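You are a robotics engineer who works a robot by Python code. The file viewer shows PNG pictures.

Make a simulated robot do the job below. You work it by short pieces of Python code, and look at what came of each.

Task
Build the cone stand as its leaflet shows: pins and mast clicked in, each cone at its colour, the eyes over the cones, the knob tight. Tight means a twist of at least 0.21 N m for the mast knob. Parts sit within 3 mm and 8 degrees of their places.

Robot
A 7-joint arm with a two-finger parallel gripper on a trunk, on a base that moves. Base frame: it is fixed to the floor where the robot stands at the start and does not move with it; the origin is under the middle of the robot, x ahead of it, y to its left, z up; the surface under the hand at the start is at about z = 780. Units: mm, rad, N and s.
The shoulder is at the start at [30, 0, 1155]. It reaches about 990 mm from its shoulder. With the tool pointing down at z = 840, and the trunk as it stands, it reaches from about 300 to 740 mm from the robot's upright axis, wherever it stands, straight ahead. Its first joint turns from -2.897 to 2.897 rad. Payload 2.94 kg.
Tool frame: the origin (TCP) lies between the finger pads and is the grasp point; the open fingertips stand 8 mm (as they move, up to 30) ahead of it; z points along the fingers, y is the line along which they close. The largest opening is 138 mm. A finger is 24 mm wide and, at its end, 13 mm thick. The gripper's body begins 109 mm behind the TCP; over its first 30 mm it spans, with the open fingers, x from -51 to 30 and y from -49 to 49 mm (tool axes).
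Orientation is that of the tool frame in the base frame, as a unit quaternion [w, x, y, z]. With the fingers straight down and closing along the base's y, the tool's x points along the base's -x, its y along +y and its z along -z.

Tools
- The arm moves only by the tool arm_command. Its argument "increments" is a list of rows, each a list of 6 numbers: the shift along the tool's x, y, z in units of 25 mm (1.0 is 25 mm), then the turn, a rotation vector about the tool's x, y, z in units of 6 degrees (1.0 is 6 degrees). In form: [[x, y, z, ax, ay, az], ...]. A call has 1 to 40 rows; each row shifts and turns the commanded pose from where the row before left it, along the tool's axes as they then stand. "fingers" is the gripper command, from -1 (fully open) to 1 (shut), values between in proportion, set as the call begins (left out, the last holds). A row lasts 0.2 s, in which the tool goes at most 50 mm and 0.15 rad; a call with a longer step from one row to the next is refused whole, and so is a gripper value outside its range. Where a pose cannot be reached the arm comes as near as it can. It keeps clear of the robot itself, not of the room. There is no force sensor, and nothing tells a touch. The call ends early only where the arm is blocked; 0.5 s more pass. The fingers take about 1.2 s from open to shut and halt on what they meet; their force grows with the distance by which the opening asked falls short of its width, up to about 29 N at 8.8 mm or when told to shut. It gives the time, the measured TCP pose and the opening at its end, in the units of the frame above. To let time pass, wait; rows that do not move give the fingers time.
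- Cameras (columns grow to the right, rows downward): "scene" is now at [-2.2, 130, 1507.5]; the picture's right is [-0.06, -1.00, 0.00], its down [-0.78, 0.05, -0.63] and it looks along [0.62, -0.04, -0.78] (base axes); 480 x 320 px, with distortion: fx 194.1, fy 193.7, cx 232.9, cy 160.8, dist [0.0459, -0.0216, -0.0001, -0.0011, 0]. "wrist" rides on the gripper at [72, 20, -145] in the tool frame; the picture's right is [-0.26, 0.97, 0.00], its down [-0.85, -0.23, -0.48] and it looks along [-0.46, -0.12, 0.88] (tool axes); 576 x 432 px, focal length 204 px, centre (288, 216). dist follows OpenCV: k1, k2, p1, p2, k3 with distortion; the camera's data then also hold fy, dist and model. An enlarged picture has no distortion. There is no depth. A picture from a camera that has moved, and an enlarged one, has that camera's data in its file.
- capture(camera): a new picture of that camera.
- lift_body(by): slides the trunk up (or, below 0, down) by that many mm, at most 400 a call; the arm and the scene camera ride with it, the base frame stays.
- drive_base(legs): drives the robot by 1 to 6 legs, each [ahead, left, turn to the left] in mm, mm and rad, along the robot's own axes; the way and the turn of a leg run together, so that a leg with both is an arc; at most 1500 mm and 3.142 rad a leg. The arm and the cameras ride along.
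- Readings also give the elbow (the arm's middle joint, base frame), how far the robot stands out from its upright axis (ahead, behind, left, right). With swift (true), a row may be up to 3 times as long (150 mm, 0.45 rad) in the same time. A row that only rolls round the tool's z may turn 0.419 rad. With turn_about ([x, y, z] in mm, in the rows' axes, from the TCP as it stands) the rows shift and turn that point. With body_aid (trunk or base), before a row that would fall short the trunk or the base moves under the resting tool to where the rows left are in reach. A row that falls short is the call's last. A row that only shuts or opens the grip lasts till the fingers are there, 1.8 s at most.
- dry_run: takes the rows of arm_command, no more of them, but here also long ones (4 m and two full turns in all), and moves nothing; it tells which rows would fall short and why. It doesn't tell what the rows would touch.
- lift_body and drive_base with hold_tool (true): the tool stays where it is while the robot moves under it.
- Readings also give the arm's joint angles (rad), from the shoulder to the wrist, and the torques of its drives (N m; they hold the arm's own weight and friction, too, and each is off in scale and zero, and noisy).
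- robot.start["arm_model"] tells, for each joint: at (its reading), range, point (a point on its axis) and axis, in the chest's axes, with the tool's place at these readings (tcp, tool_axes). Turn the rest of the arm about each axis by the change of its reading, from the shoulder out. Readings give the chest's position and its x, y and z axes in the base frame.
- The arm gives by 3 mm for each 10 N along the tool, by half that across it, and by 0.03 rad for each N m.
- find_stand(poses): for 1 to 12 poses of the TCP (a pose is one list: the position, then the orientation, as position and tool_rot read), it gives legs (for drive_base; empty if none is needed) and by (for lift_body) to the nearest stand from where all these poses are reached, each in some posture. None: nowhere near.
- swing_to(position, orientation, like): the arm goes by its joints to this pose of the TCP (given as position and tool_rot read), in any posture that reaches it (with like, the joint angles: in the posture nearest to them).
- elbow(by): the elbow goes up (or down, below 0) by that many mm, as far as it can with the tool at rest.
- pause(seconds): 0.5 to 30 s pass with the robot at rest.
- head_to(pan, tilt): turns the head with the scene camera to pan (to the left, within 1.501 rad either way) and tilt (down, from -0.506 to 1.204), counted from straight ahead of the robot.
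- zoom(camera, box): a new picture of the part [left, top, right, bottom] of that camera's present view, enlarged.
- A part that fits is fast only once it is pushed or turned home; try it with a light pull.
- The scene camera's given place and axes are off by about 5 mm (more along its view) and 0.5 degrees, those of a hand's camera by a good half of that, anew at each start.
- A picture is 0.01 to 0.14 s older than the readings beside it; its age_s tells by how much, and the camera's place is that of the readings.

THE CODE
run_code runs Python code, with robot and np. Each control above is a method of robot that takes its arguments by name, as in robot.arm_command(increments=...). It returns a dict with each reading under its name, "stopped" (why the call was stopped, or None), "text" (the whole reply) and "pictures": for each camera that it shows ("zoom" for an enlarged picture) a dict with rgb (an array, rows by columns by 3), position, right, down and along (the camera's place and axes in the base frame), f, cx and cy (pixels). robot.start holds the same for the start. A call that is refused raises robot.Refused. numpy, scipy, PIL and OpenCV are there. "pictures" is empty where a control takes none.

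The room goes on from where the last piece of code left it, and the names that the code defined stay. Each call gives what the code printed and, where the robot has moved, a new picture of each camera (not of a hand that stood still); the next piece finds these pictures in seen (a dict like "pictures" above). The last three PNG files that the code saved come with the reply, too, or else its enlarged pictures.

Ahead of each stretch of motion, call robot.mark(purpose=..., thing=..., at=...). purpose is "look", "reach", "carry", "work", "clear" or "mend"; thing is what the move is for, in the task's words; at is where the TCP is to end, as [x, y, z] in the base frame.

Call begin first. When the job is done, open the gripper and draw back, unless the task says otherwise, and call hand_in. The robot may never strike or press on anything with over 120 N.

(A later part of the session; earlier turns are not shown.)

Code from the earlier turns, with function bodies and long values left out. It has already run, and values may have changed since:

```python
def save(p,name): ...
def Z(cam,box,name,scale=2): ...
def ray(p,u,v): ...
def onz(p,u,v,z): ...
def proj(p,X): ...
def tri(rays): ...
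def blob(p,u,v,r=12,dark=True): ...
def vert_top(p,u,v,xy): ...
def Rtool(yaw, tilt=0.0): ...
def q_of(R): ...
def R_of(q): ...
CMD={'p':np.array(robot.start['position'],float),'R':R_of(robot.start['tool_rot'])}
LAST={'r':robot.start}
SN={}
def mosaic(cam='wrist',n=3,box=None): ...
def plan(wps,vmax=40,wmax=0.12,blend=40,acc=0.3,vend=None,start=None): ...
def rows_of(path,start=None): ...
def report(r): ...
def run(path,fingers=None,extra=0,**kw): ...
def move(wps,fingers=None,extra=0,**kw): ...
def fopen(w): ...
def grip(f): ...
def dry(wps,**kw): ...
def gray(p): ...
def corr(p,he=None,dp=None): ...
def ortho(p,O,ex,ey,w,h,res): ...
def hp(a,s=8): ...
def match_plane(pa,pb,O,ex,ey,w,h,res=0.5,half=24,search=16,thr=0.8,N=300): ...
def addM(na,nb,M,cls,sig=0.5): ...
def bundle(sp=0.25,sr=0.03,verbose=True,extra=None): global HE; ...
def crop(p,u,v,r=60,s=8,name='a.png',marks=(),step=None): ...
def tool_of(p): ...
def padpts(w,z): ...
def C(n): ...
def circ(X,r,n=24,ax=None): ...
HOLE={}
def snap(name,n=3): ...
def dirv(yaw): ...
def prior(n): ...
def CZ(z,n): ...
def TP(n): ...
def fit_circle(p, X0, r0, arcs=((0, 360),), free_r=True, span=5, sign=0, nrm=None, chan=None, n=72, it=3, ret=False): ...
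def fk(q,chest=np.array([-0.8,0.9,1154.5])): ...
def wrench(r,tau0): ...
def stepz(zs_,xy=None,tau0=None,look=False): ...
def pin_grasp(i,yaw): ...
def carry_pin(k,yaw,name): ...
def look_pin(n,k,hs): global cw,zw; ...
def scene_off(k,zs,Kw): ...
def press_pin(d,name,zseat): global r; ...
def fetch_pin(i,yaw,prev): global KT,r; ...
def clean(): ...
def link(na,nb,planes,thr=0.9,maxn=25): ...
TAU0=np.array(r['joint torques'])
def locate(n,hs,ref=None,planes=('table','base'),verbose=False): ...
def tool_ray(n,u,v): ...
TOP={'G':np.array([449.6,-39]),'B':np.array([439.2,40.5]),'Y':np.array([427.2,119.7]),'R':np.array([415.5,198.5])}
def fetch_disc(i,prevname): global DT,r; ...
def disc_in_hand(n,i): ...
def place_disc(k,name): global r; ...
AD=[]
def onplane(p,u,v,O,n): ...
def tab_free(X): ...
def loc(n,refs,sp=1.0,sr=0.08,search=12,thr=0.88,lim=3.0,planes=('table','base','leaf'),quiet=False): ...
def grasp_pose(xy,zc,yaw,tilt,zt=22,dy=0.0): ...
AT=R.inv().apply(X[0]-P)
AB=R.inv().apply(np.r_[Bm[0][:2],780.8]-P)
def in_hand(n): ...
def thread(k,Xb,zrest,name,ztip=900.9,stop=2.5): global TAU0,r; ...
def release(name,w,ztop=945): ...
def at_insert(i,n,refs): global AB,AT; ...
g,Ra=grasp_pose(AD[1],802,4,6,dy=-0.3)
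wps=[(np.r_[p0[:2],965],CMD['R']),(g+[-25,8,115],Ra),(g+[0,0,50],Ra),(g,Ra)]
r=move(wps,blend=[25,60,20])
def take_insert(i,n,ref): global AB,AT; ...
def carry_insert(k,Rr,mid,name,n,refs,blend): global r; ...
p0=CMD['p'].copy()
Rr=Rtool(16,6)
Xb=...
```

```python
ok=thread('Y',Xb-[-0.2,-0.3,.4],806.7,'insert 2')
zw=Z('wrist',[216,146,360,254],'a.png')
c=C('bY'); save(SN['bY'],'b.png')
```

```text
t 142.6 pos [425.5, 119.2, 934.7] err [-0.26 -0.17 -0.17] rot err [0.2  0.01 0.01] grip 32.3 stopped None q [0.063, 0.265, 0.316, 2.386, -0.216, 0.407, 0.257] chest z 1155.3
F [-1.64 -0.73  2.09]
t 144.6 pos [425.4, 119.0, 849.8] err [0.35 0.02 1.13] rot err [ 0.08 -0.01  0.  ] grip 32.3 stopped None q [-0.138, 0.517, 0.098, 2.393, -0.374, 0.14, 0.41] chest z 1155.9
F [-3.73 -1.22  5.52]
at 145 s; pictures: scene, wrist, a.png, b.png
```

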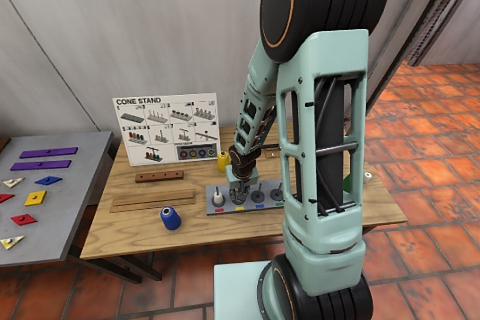

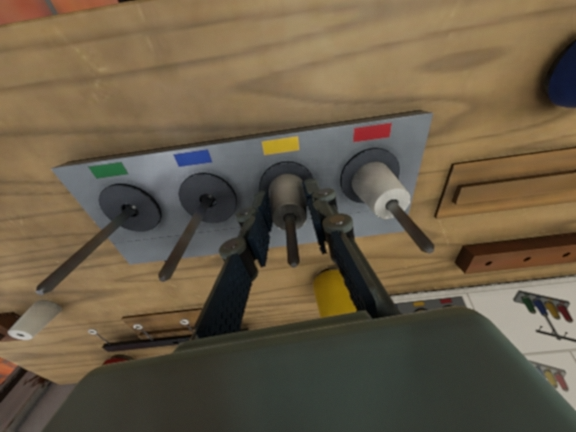

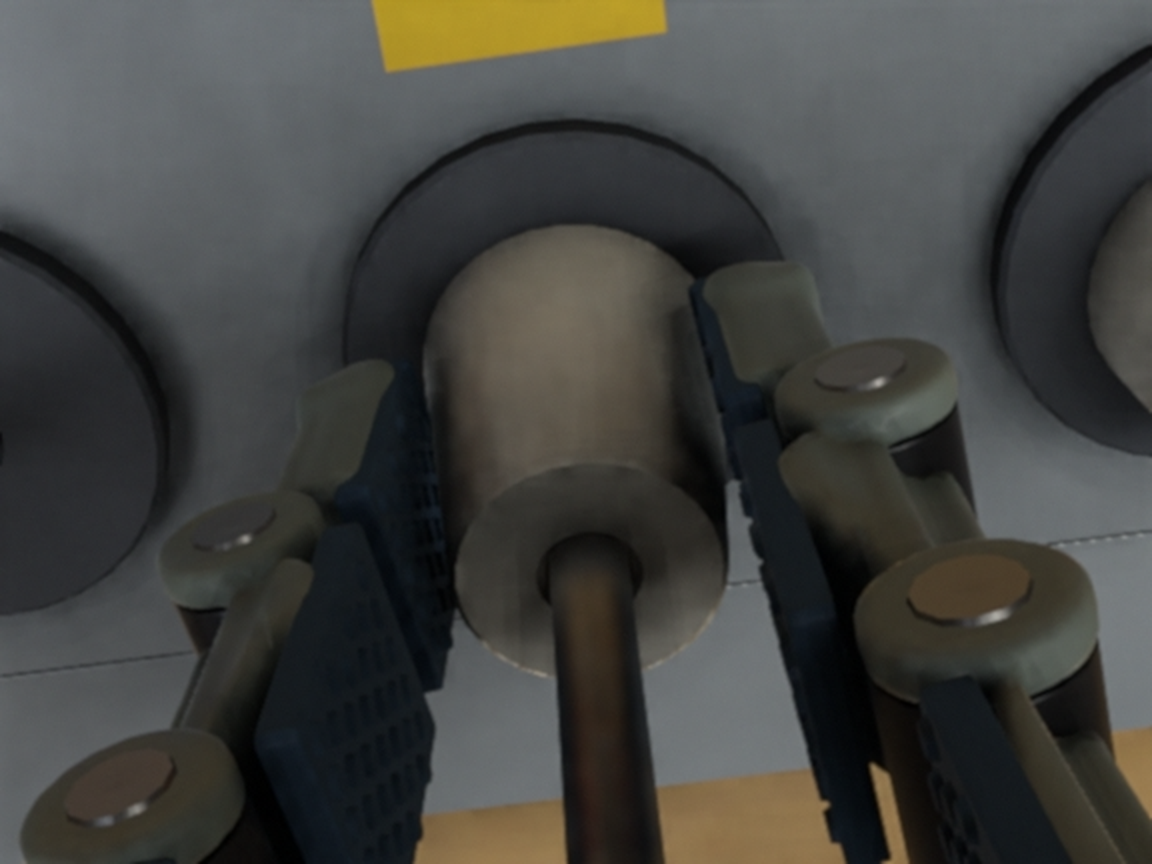

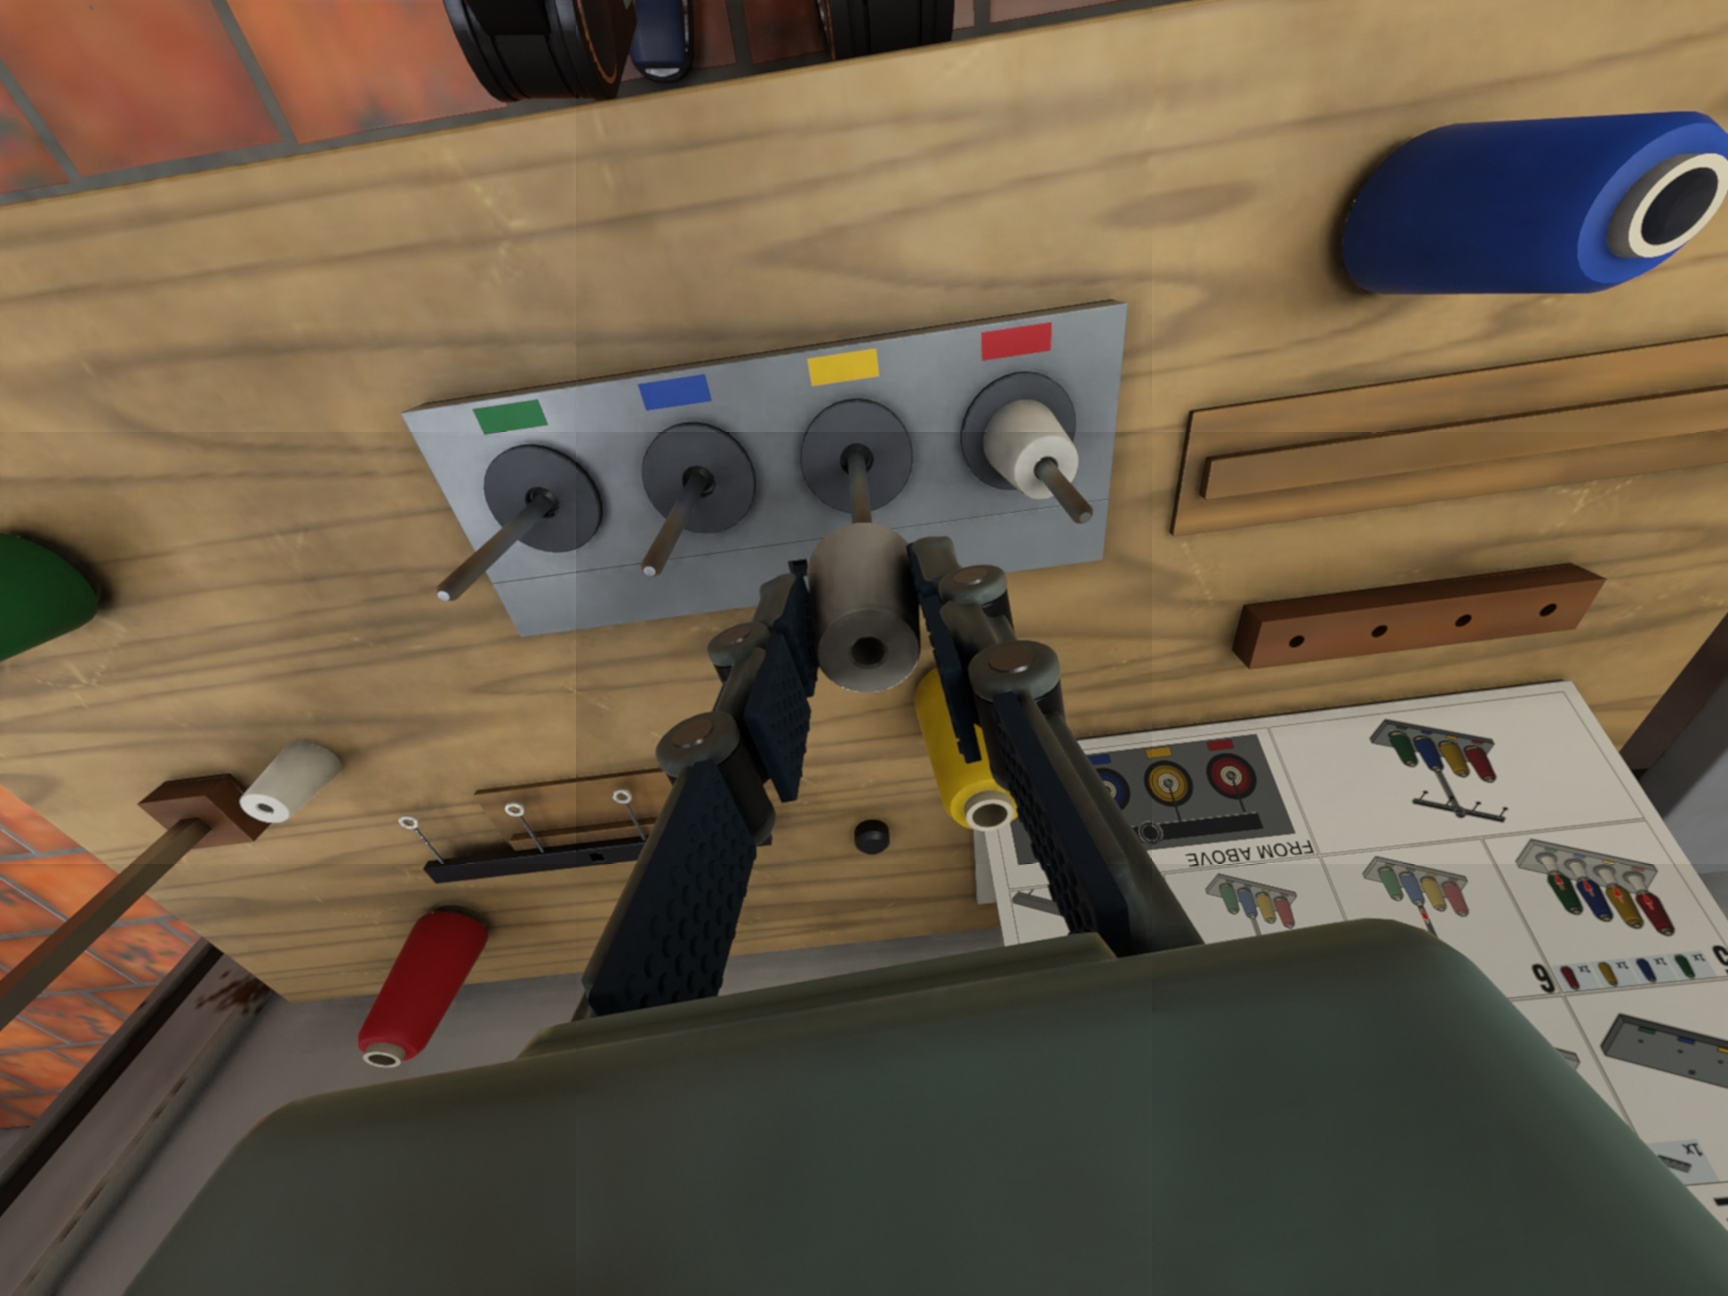

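```python
print('mast foot',tri([ray(C('start'),588,862),ray(C('i1'),521,903),ray(C('i2'),330,917),ray(C('bY'),193,827)]))
p0=release('insert 2',50)
g,Ra=grasp_pose(AD[2],802,-28,6,dy=-0.3)
wps=[(np.r_[p0[:2],968],CMD['R']),([500,-60,968],Rtool(-8,6)),(g+[-22,22,100],Ra),(g+[0,0,50],Ra),(g,Ra)]
robot.mark(purpose='reach',thing='insert 3',at=list(g))
r=move(wps,blend=[25,80,50,20])
at_insert(2,'a3g',['bY','e1','i1','start'])
save(SN['a3g'],'c.png')
```

```text
mast foot (array([ 681.22, -340.95,  809.16]), [2.052395203837446, 1.543137932298277, 1.3434219074891591, 2.545591296811089])
t 145.4 pos [425.3, 118.9, 848.0] err [ 0.25 -0.08 -0.67] rot err [ 0.08 -0.01  0.  ] grip 49.2 stopped None q [-0.141, 0.518, 0.093, 2.395, -0.374, 0.133, 0.412] chest z 1155.8
t 149.9 pos [647.5, -261.7, 824.1] err [0.24 0.59 0.22] rot err [-0.04 -0.02 -0.05] grip 49.2 stopped None q [0.588, 0.986, 0.061, 1.396, -0.093, 0.656, 0.105] chest z 1154.6
a3g pts {'table': 27, 'base': 0, 'leaf': 0} dp [-0.76  0.1   0.81  0.08  0.03  0.07] rms 1.21 P [ 646.34 -261.59  824.89] P-cmd [-0.92  0.7   1.01] P-read [-1.16  0.11  0.79] rot-cmd [ 0.02  0.05 -0.05]
(array([ 649.83, -263.91,  825.57]), 13.47, 0.07) in tool [-4.22 -0.41 -0.25]
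a.png origin 705 480 scale 4
at 150 s; pictures: scene, wrist, b.png, a.png, c.png
```

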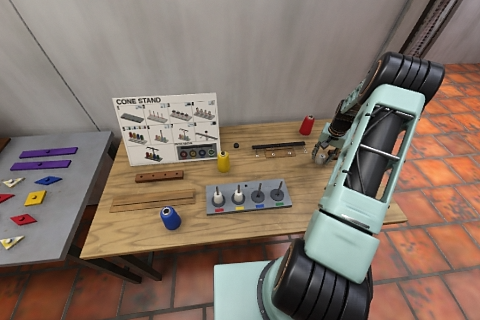

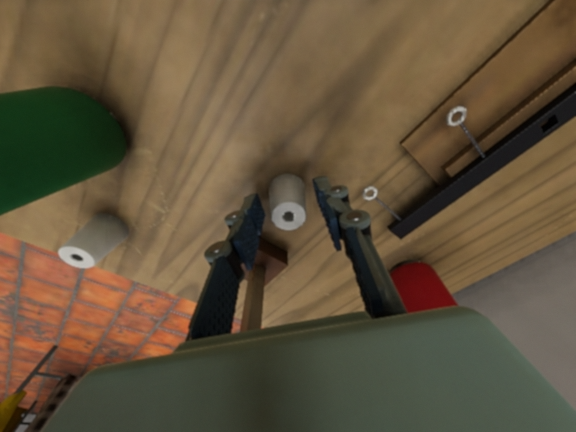

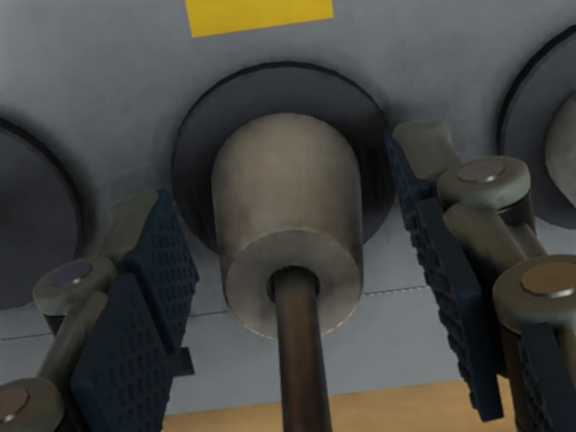

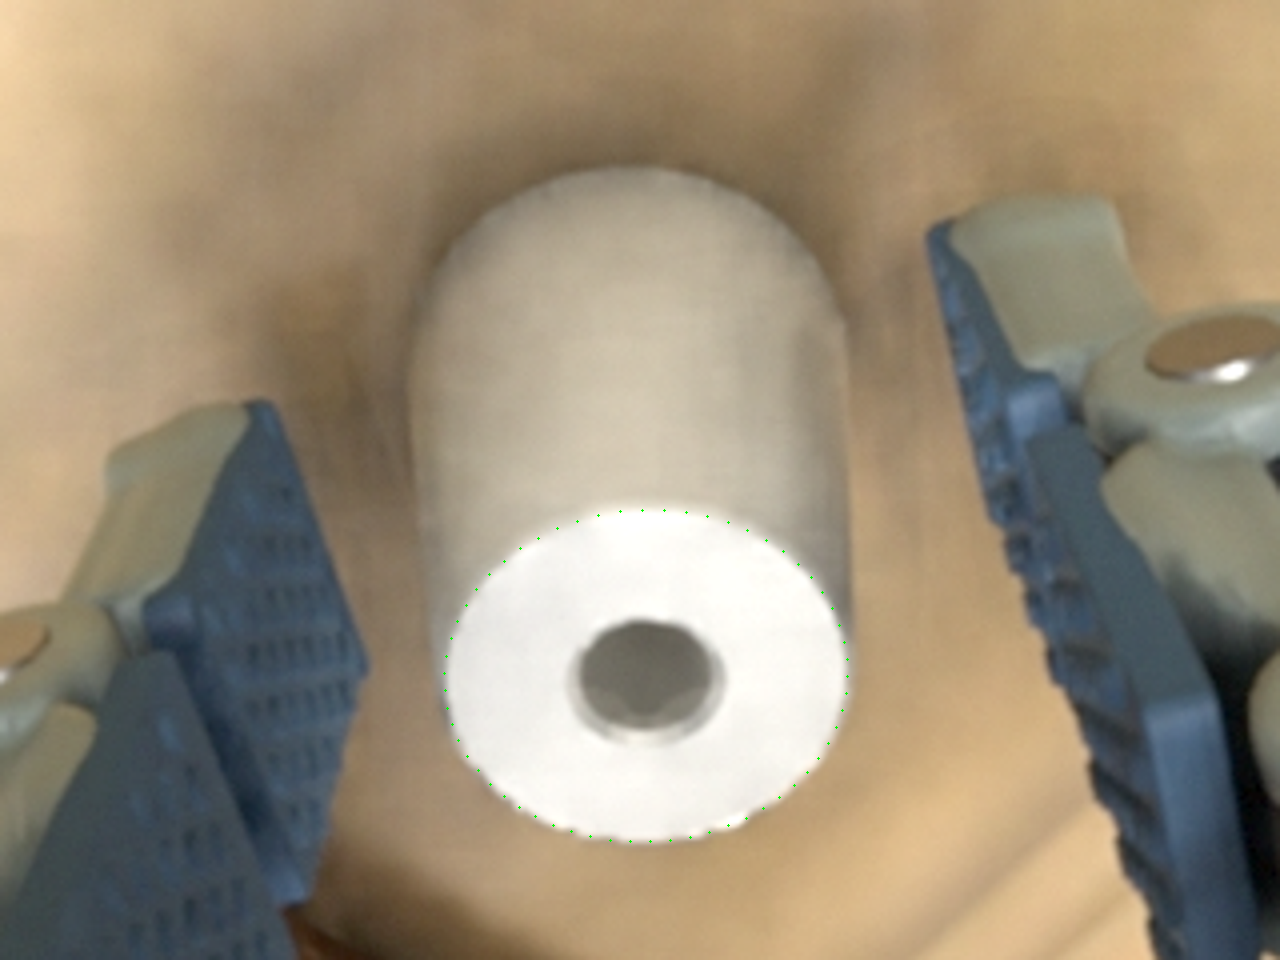

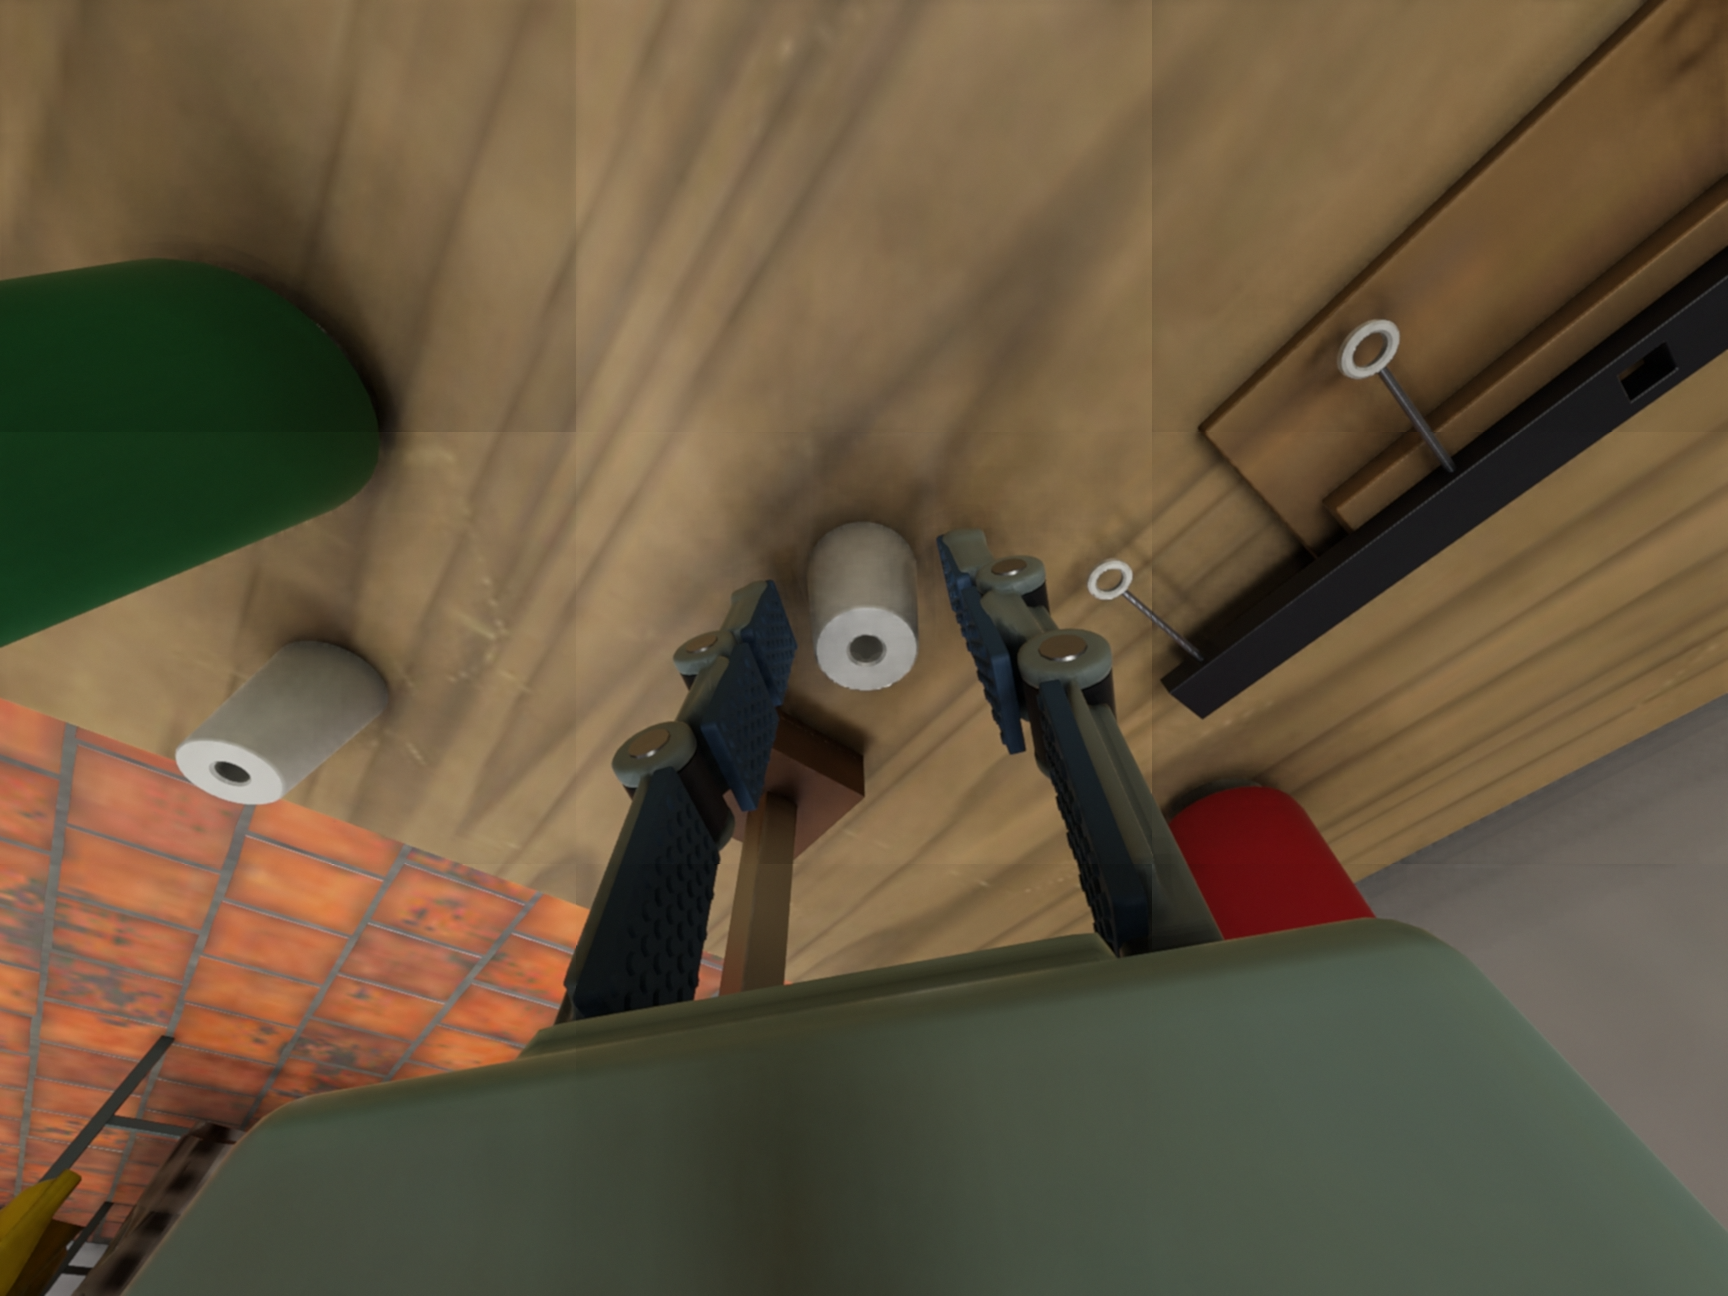

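```python
c=C('a3g'); X=fit_circle(c,onz(c,231,771,825.4),13.5,span=5); print('ad4',X,AD[3]); AD[3]=X[0]
take_insert(2,'a3c','a3g')
p0=CMD['p'].copy(); Rr=Rtool(3,6)
Xt,Xb=carry_insert('B',Rr,[(p0+[-6,6,80],Ra),([560,-140,985],Rtool(-15,6))],'insert 3 onto the blue pin','bB',['bY','bR','start'],[45,80,10])
```

```text
ad4 (array([ 549.52, -429.8 ,  825.4 ]), 13.44, 0.055) [ 549.52 -429.51  825.28]
t 150.6 pos [647.4, -261.7, 824.1] err [0.14 0.59 0.22] rot err [-0.04 -0.02 -0.05] grip 32.6 stopped None q [0.588, 0.986, 0.061, 1.396, -0.093, 0.656, 0.105] chest z 1154.6
a3c pts {'table': 25, 'base': 0, 'leaf': 0} dp [-0.87 -0.15  0.54  0.06 -0.01  0.08] rms 0.49 P [ 646.14 -261.62  824.7 ] P-cmd [-1.12  0.67  0.82] P-read [-1.26  0.08  0.6 ] rot-cmd [-0.01  0.01 -0.03]
(array([ 649.85, -263.57,  825.57]), 13.45, 0.078) (array([ 649.79, -263.3 ,  781.2 ]), 17.8, 0.014)
[-4.26  0.03 -0.43] [ 0.6   0.24 44.08]
t 154.3 pos [435.6, 41.6, 976.1] err [-1.25  2.34  1.2 ] rot err [-0.05 -0.2   0.21] grip 32.6 stopped None q [0.286, 0.133, 0.305, 2.382, -0.094, 0.527, 0.14] chest z 1154.6
bB pts {'table': 62, 'base': 46, 'leaf': 75} dp [-0.31 -0.15  0.12 -0.04  0.03  0.04] rms 0.57 P [435.53  40.67 975.58] P-cmd [-1.32  1.42  0.68] P-read [-0.07 -0.93 -0.52] rot-cmd [-0.01 -0.1   0.15]
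top (array([439.66,  40.77, 976.46]), 13.32, 0.15) pred [439.71  40.93 976.46] bottom (array([439.5 ,  40.73, 932.08]), 17.8, 0.013) pred [439.6   41.13 931.68]
a.png origin 705 440 scale 4
at 154 s; pictures: scene, wrist, a.png
```

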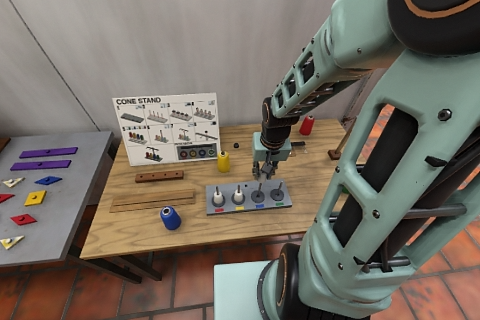

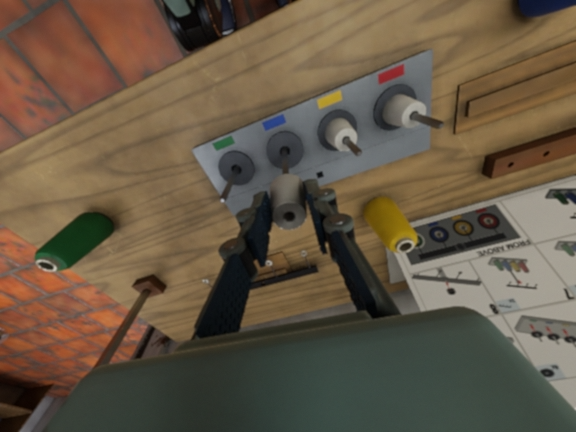

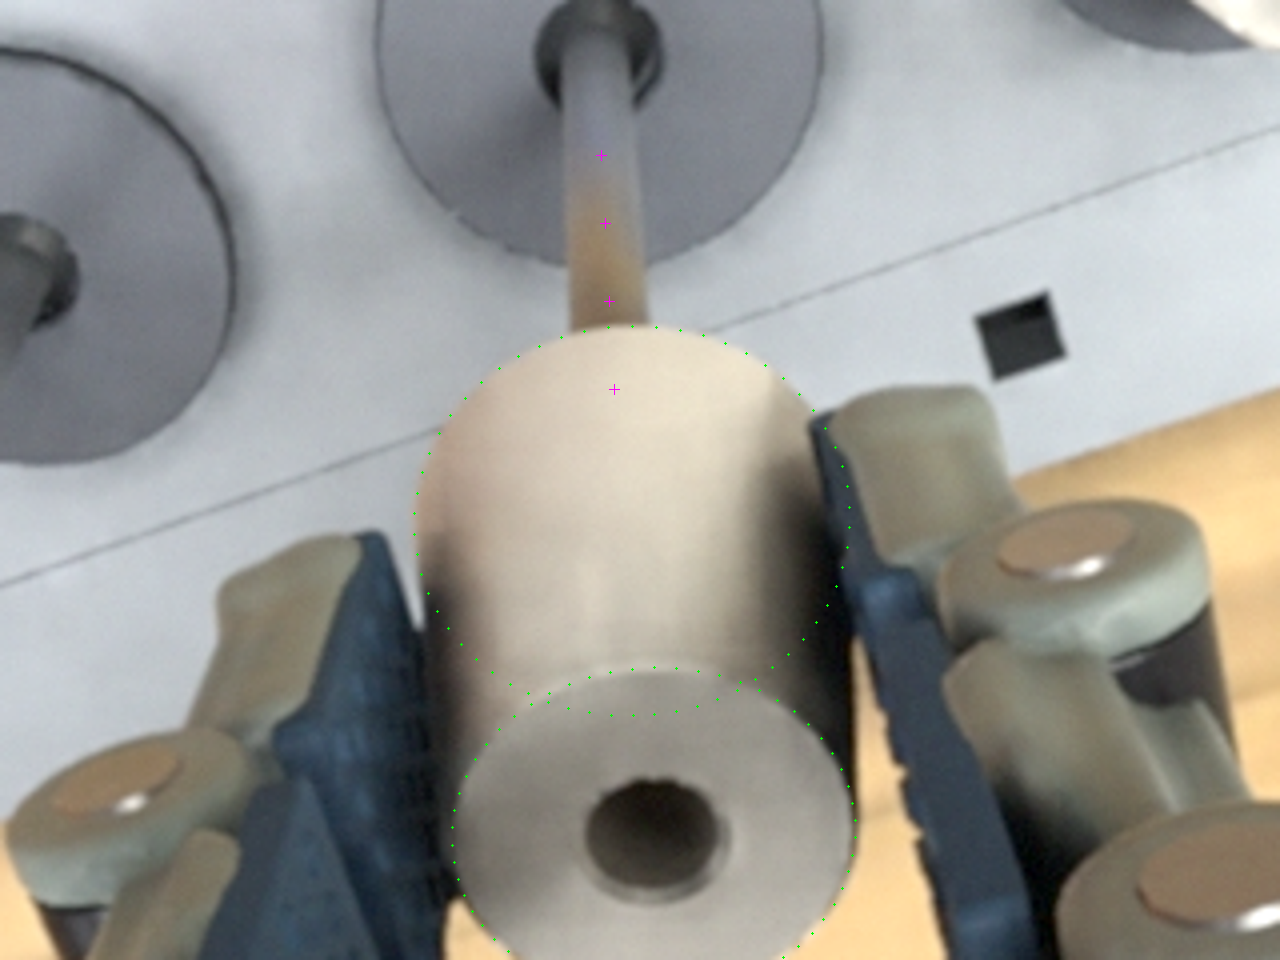

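```python
print(LAST['r']['clock'], CMD['p'], Xb)
assert abs(CMD['p'][2]-974.9)<1
ok=thread('B',Xb-[-0.2,0.3,.4],806.7,'insert 3')
zw=Z('wrist',[216,146,360,254],'a.png')
```

```text
154.3 [436.85  39.26 974.9 ] [439.5   40.73 932.08]
t 156.0 pos [437.6, 39.2, 935.1] err [-0.39  0.67 -1.02] rot err [-0.05 -0.08  0.21] grip 32.6 stopped None q [0.246, 0.244, 0.264, 2.407, -0.182, 0.398, 0.216] chest z 1154.6
F [-2.76 -0.08  5.07]
t 158.1 pos [435.3, 37.9, 850.3] err [-1.22 -0.89  0.38] rot err [-0.16 -0.2   0.09] grip 32.6 stopped None q [0.065, 0.501, 0.07, 2.417, -0.319, 0.124, 0.358] chest z 1154.6
F [-5.74 -0.52 12.38]
at 158 s; pictures: scene, wrist, a.png
```

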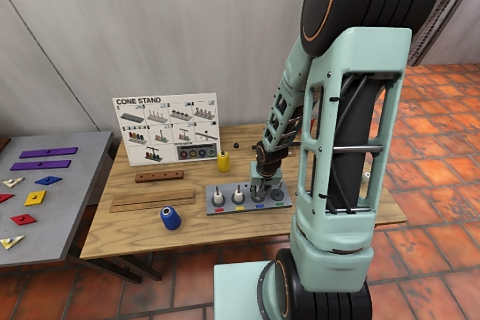

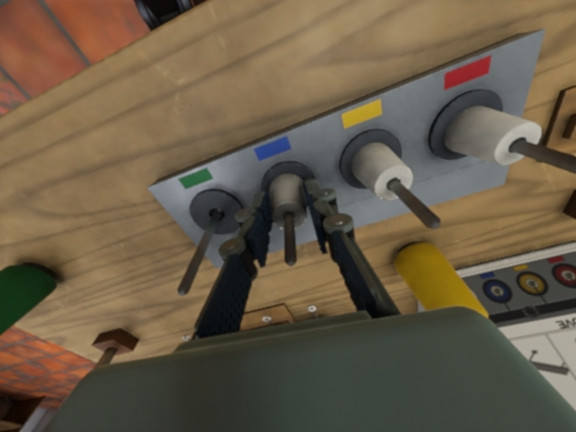

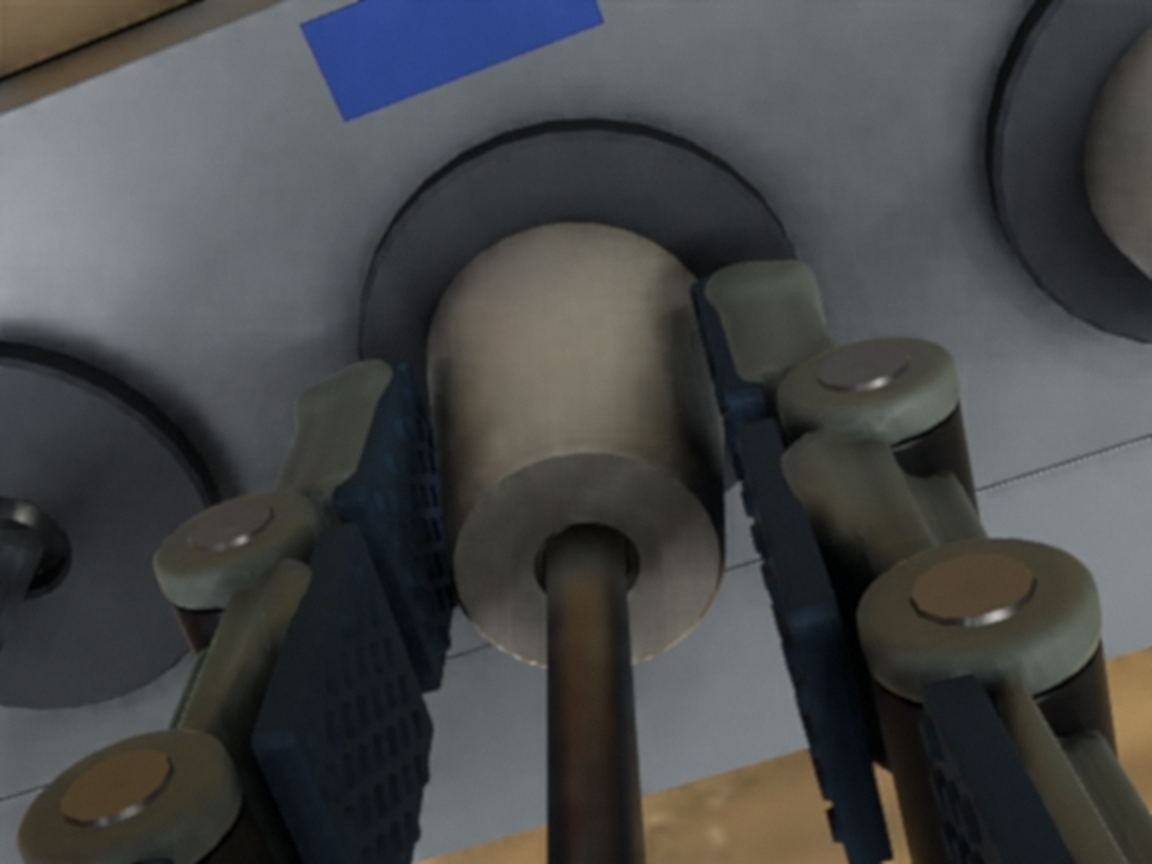

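```python
p0=release('insert 3',50)
g,Ra=grasp_pose(AD[3]+[0.8,-0.6,0],802,-44,6,dy=-0.1)
wps=[(np.r_[p0[:2],968],CMD['R']),(np.r_[g[:2],968],Ra),(g,Ra)]
robot.mark(purpose='reach',thing='insert 4',at=list(g))
r=move(wps,blend=[25,50])
at_insert(3,'a4g',['a3g','bB','i1','start'])
save(SN['a4g'],'c.png')
```

```text
t 158.6 pos [435.9, 39.4, 849.2] err [-0.62  0.61 -0.72] rot err [-0.16 -0.2   0.09] grip 49.3 stopped None q [0.063, 0.504, 0.066, 2.417, -0.321, 0.12, 0.358] chest z 1154.5
t 163.5 pos [547.9, -427.8, 825.4] err [-0.84  0.93  1.52] rot err [-0.   -0.18  0.13] grip 50.2 stopped None q [0.864, 1.016, -0.003, 1.328, 0.005, 0.691, -0.003] chest z 1154.4
a4g pts {'table': 18, 'base': 0, 'leaf': 0} dp [-0.92 -0.34  0.97 -0.01  0.01  0.01] rms 0.85 P [ 547.03 -428.57  825.59] P-cmd [-1.71  0.17  1.71] P-read [-0.87 -0.77  0.19] rot-cmd [-0.   -0.18  0.16]
(array([ 549.84, -429.51,  825.4 ]), 13.49, 0.066) in tool [-2.65  1.26  0.47]
a.png origin 705 480 scale 4
at 163 s; pictures: scene, wrist, b.png, a.png, c.png
```

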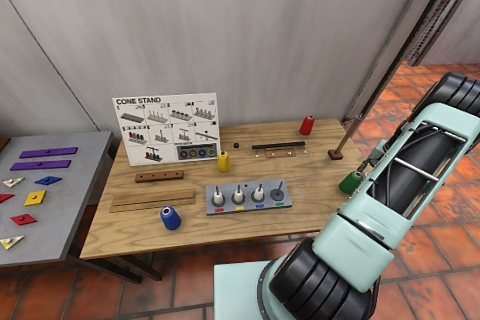

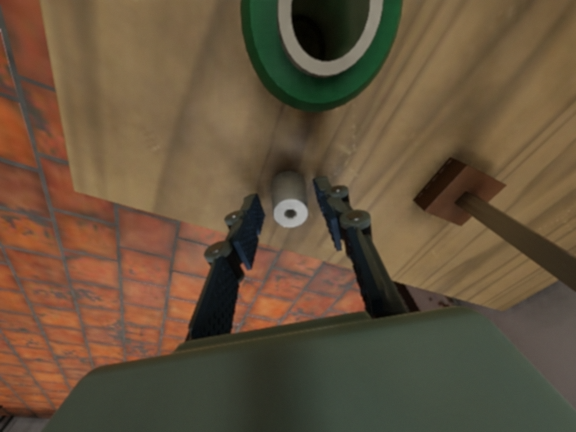

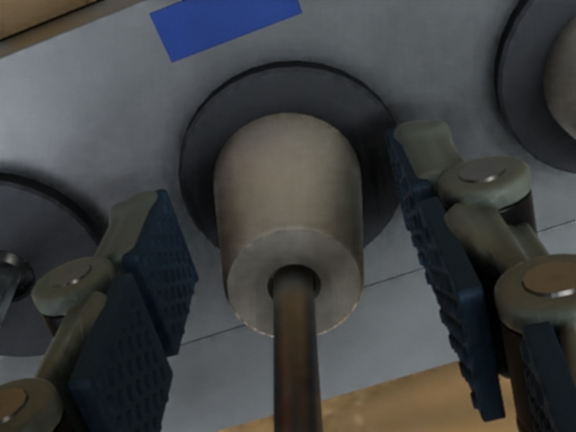

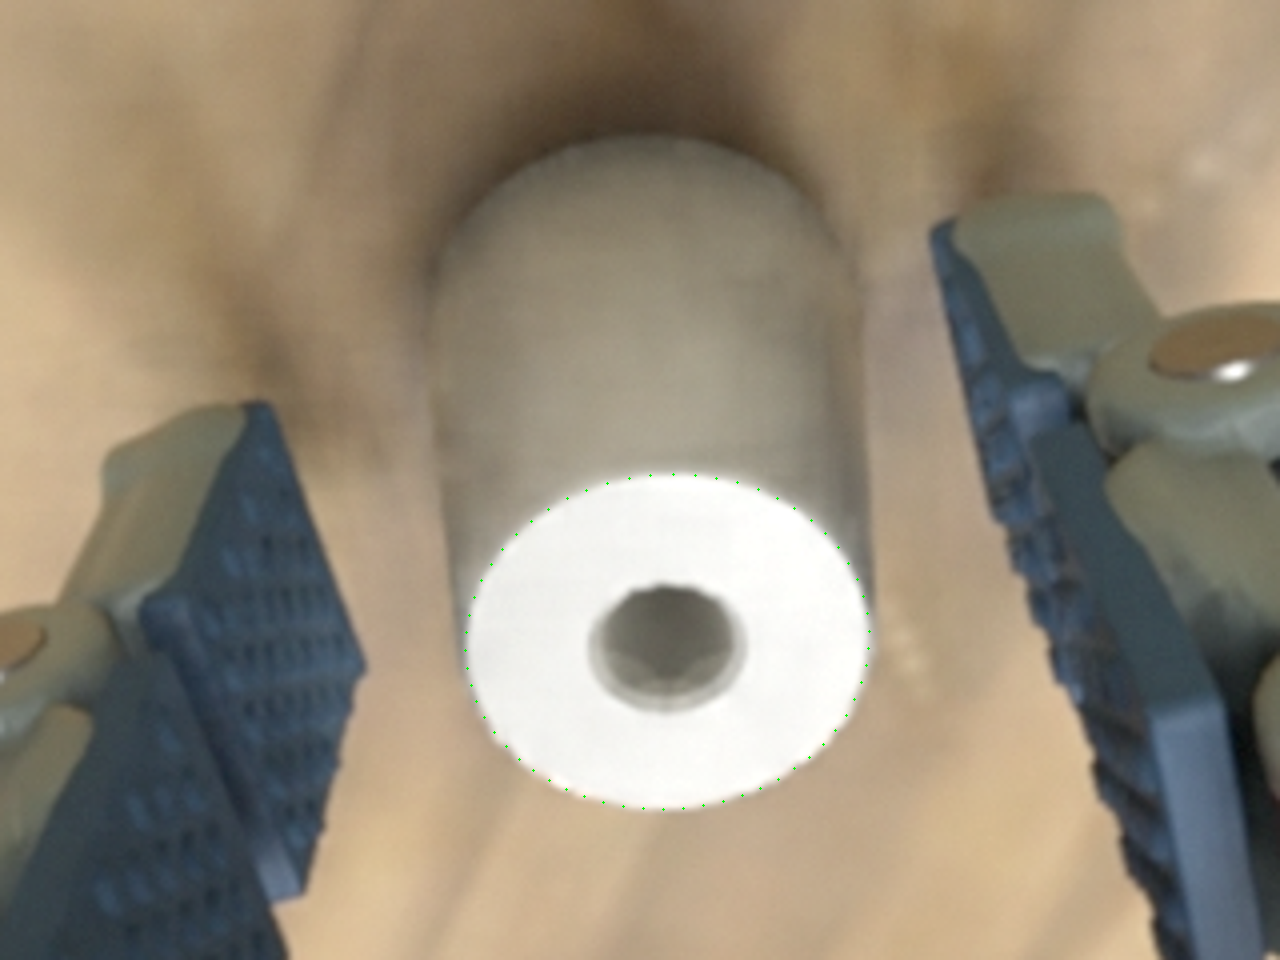

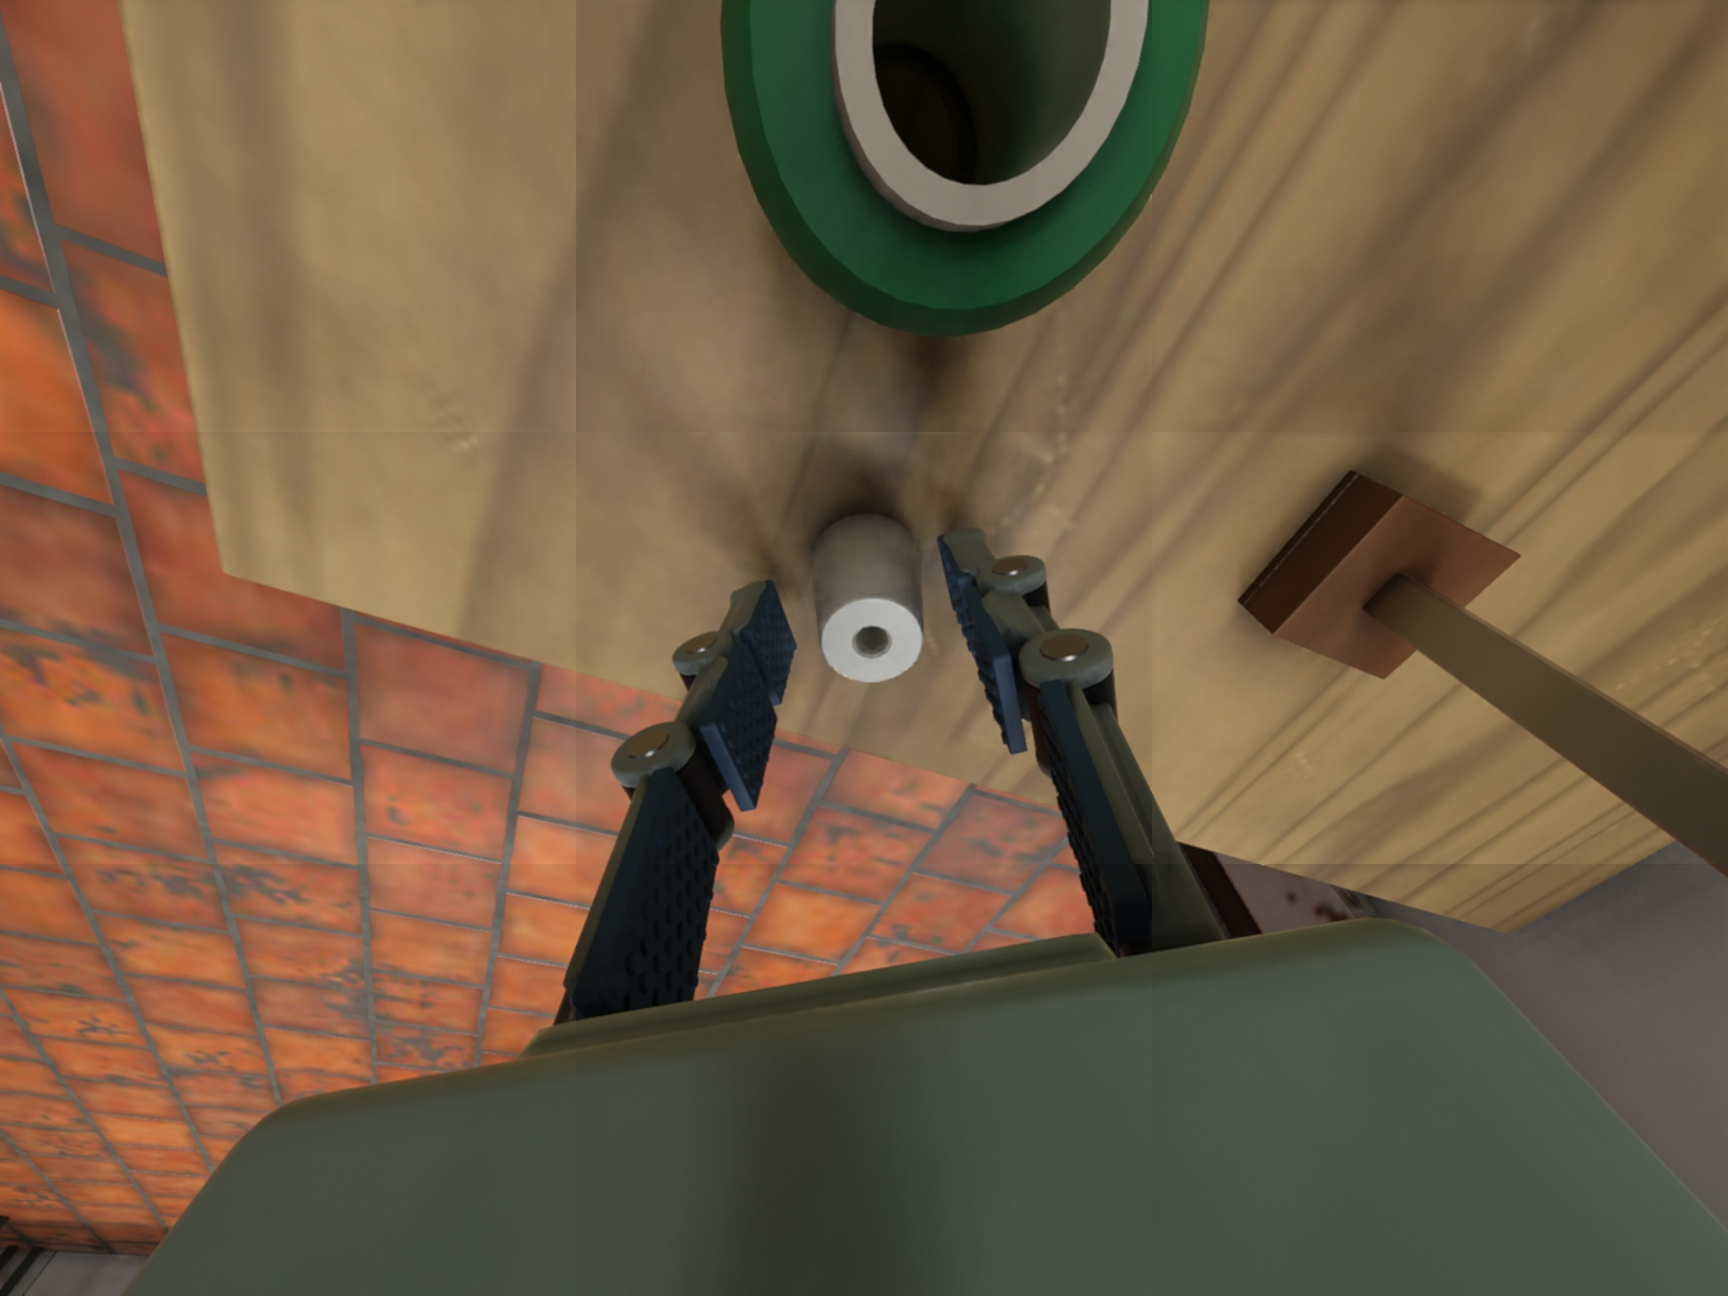

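```python
take_insert(3,'a4c','a4g')
p0=CMD['p'].copy(); Rr=Rtool(-8,6)
Xt,Xb=carry_insert('G',Rr,[(np.r_[p0[:2],985],Ra)],'insert 4 onto the green pin','bG',['bB','bY','start'],[50,10])
```

```text
t 164.2 pos [549.0, -428.7, 824.6] err [0.26 0.03 0.72] rot err [-0.   -0.18  0.13] grip 30.8 stopped None q [0.864, 1.018, -0.003, 1.326, 0.005, 0.689, -0.003] chest z 1154.4
a4c pts {'table': 25, 'base': 0, 'leaf': 0} dp [-1.96 -0.03  0.17 -0.05 -0.01  0.11] rms 0.88 P [ 547.04 -428.65  824.64] P-cmd [-1.7   0.09  0.76] P-read [-1.96  0.05  0.04] rot-cmd [-0.02 -0.23  0.15]
(array([ 548.94, -430.49,  825.4 ]), 13.5, 0.067) (array([ 548.66, -430.08,  781.2 ]), 17.8, 0.072)
[-2.71 -0.02 -0.47] [ 2.57 -0.03 43.82]
t 168.3 pos [447.6, -39.2, 976.4] err [-1.33 -0.25  1.56] rot err [ 0.31  0.   -0.02] grip 30.8 stopped None q [0.438, 0.162, 0.218, 2.339, -0.065, 0.543, 0.073] chest z 1154.4
bG pts {'table': 75, 'base': 38, 'leaf': 42} dp [-0.73 -0.63 -0.17  0.05  0.02  0.08] rms 0.8 P [447.31 -40.09 975.48] P-cmd [-1.62 -1.15  0.63] P-read [-0.29 -0.89 -0.92] rot-cmd [ 0.25  0.12 -0.1 ]
top (array([449.49, -40.23, 976.22]), 13.37, 0.146) pred [449.92 -40.49 976.22] bottom (array([449.08, -40.  , 932.03]), 17.8, 0.012) pred [449.21 -40.21 931.63]
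a.png origin 705 440 scale 4
at 168 s; pictures: scene, wrist, a.png
```

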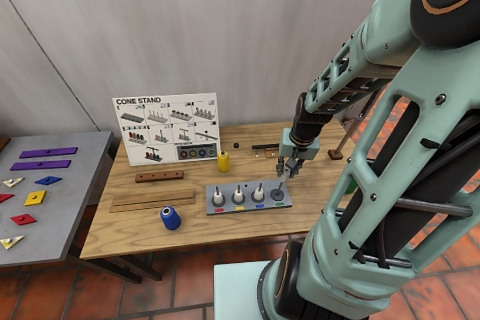

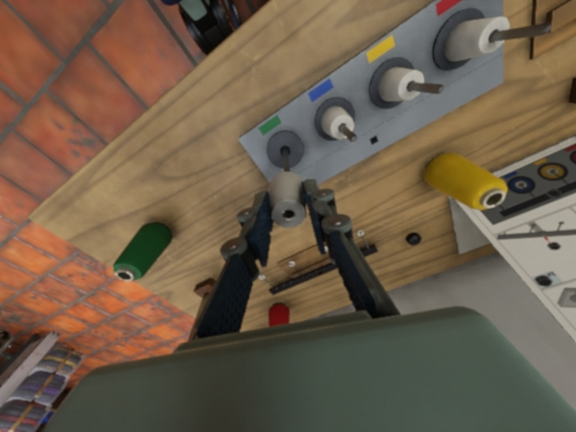

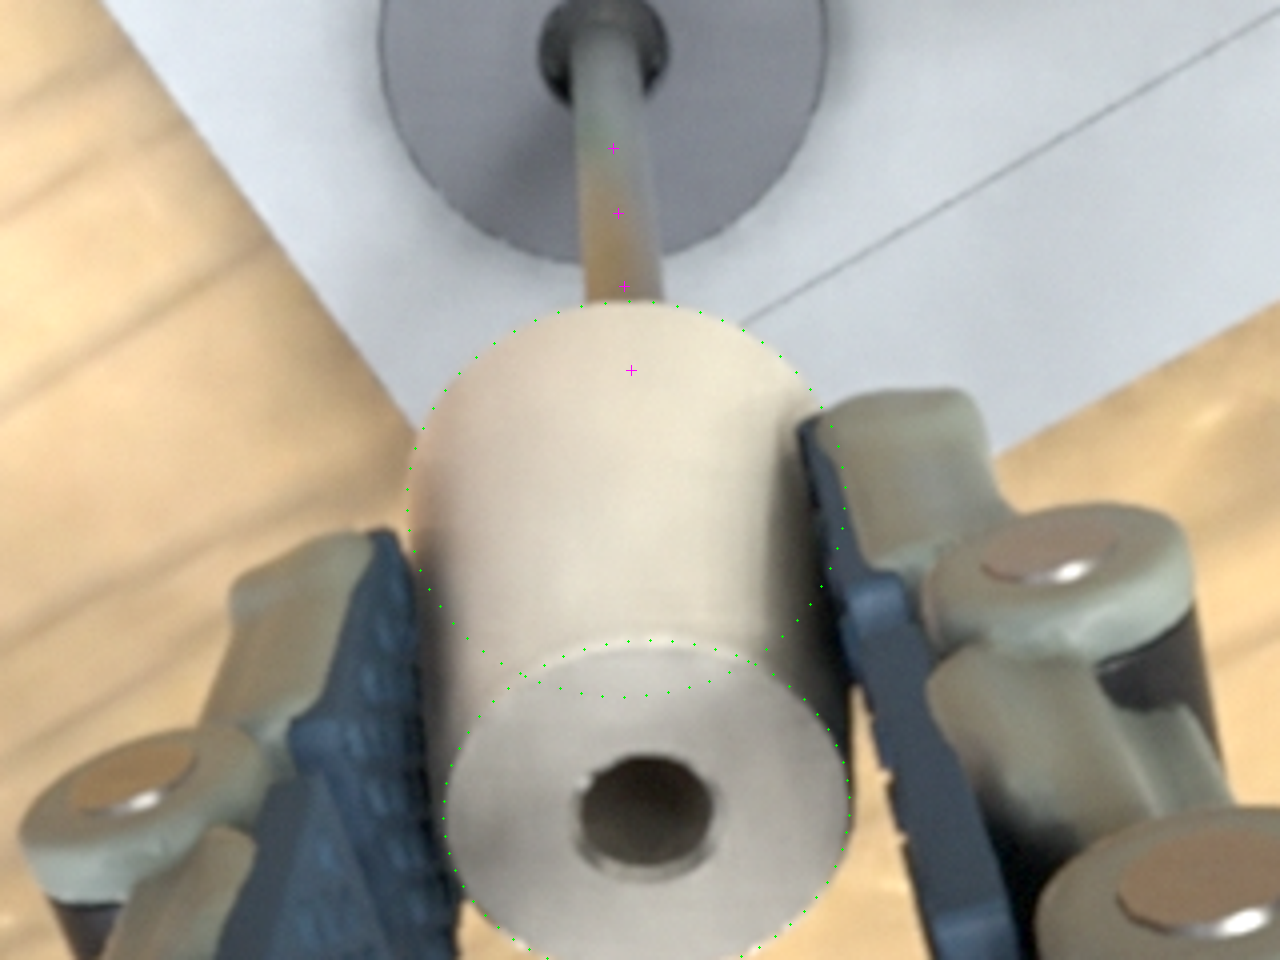

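```python
ok=thread('G',Xb-[-0.3,-0.4,.4],806.7,'insert 4')
zw=Z('wrist',[216,146,360,254],'a.png')
CONE={}
for k,obs in dict(B=[('i4',1621,394),('bR',1413,288),('bY',1680,205)],Y=[('h1',186,447),('i1',1526,735),('eR',149,1027),('bY',989,815)],G=[('start',410,772),('i1',186,873),('bB',143,794),('bG',376,824)],R=[('bR',177,963),('bY',382,1059),('i4',20,1108)]).items():
    X,e=tri([ray(C(n),u,v) for n,u,v in obs]); 
    F=[fit_circle(C(n),X,13,span=6) for n,u,v in obs[:3]]
    print(k,X,np.round(e,1),[(np.round(f[0][:2],1).tolist(),f[1]) for f in F]); CONE[k]=X
c=C('bG'); X=CONE['Y']
crop(c,1400,545,160,4,'b.png',[proj(c,circ(np.r_[X[:2],z],r_,48)) for z,r_ in [(X[2],13),(X[2]-8,19),(X[2]-14,22),(790,29)]])
c=C('bR'); X=CONE['B']
crop(c,1320,250,180,4,'c.png',[proj(c,circ(np.r_[X[:2],z],r_,48)) for z,r_ in [(X[2],13),(X[2]-8,19),(X[2]-14,22),(790,29)]])
```

```text
t 170.2 pos [449.3, -39.6, 935.9] err [-1.17 -1.   -0.22] rot err [ 0.31  0.   -0.14] grip 30.8 stopped None q [0.447, 0.269, 0.236, 2.361, -0.152, 0.419, 0.157] chest z 1154.4
F [-1.63  0.85  3.34]
t 172.4 pos [449.0, -38.0, 850.5] err [-0.96  0.47  0.58] rot err [ 0.31  0.   -0.02] grip 30.8 stopped None q [0.307, 0.517, 0.086, 2.37, -0.26, 0.157, 0.264] chest z 1154.4
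F [-4.15  1.16 10.31]
B [324.59 362.89 891.64] [0.6 0.4 0.4] [([325.5, 363.6], 12.63), ([325.5, 363.2], 12.64), ([325.3, 363.5], 12.64)]
Y [589.43 188.85 892.5 ] [0.6 0.5 0.6 0.5] [([590.6, 189.0], 12.56), ([590.8, 189.8], 12.72), ([590.7, 189.1], 12.55)]
G [ 500.07 -335.31  892.36] [0.5 0.8 0.8 0.6] [([500.2, -335.9], 10.96), ([501.6, -338.0], 12.68), ([499.9, -336.6], 11.03)]
R [ 851.45 -234.91  890.64] [0.7 0.2 0.9] [([853.4, -236.7], 9.16), ([853.0, -235.8], 8.98), ([853.4, -236.3], 11.34)]
b.png origin 1240 425 scale 4
c.png origin 1140 115 scale 4
at 172 s; pictures: scene, wrist, a.png, b.png, c.png
```

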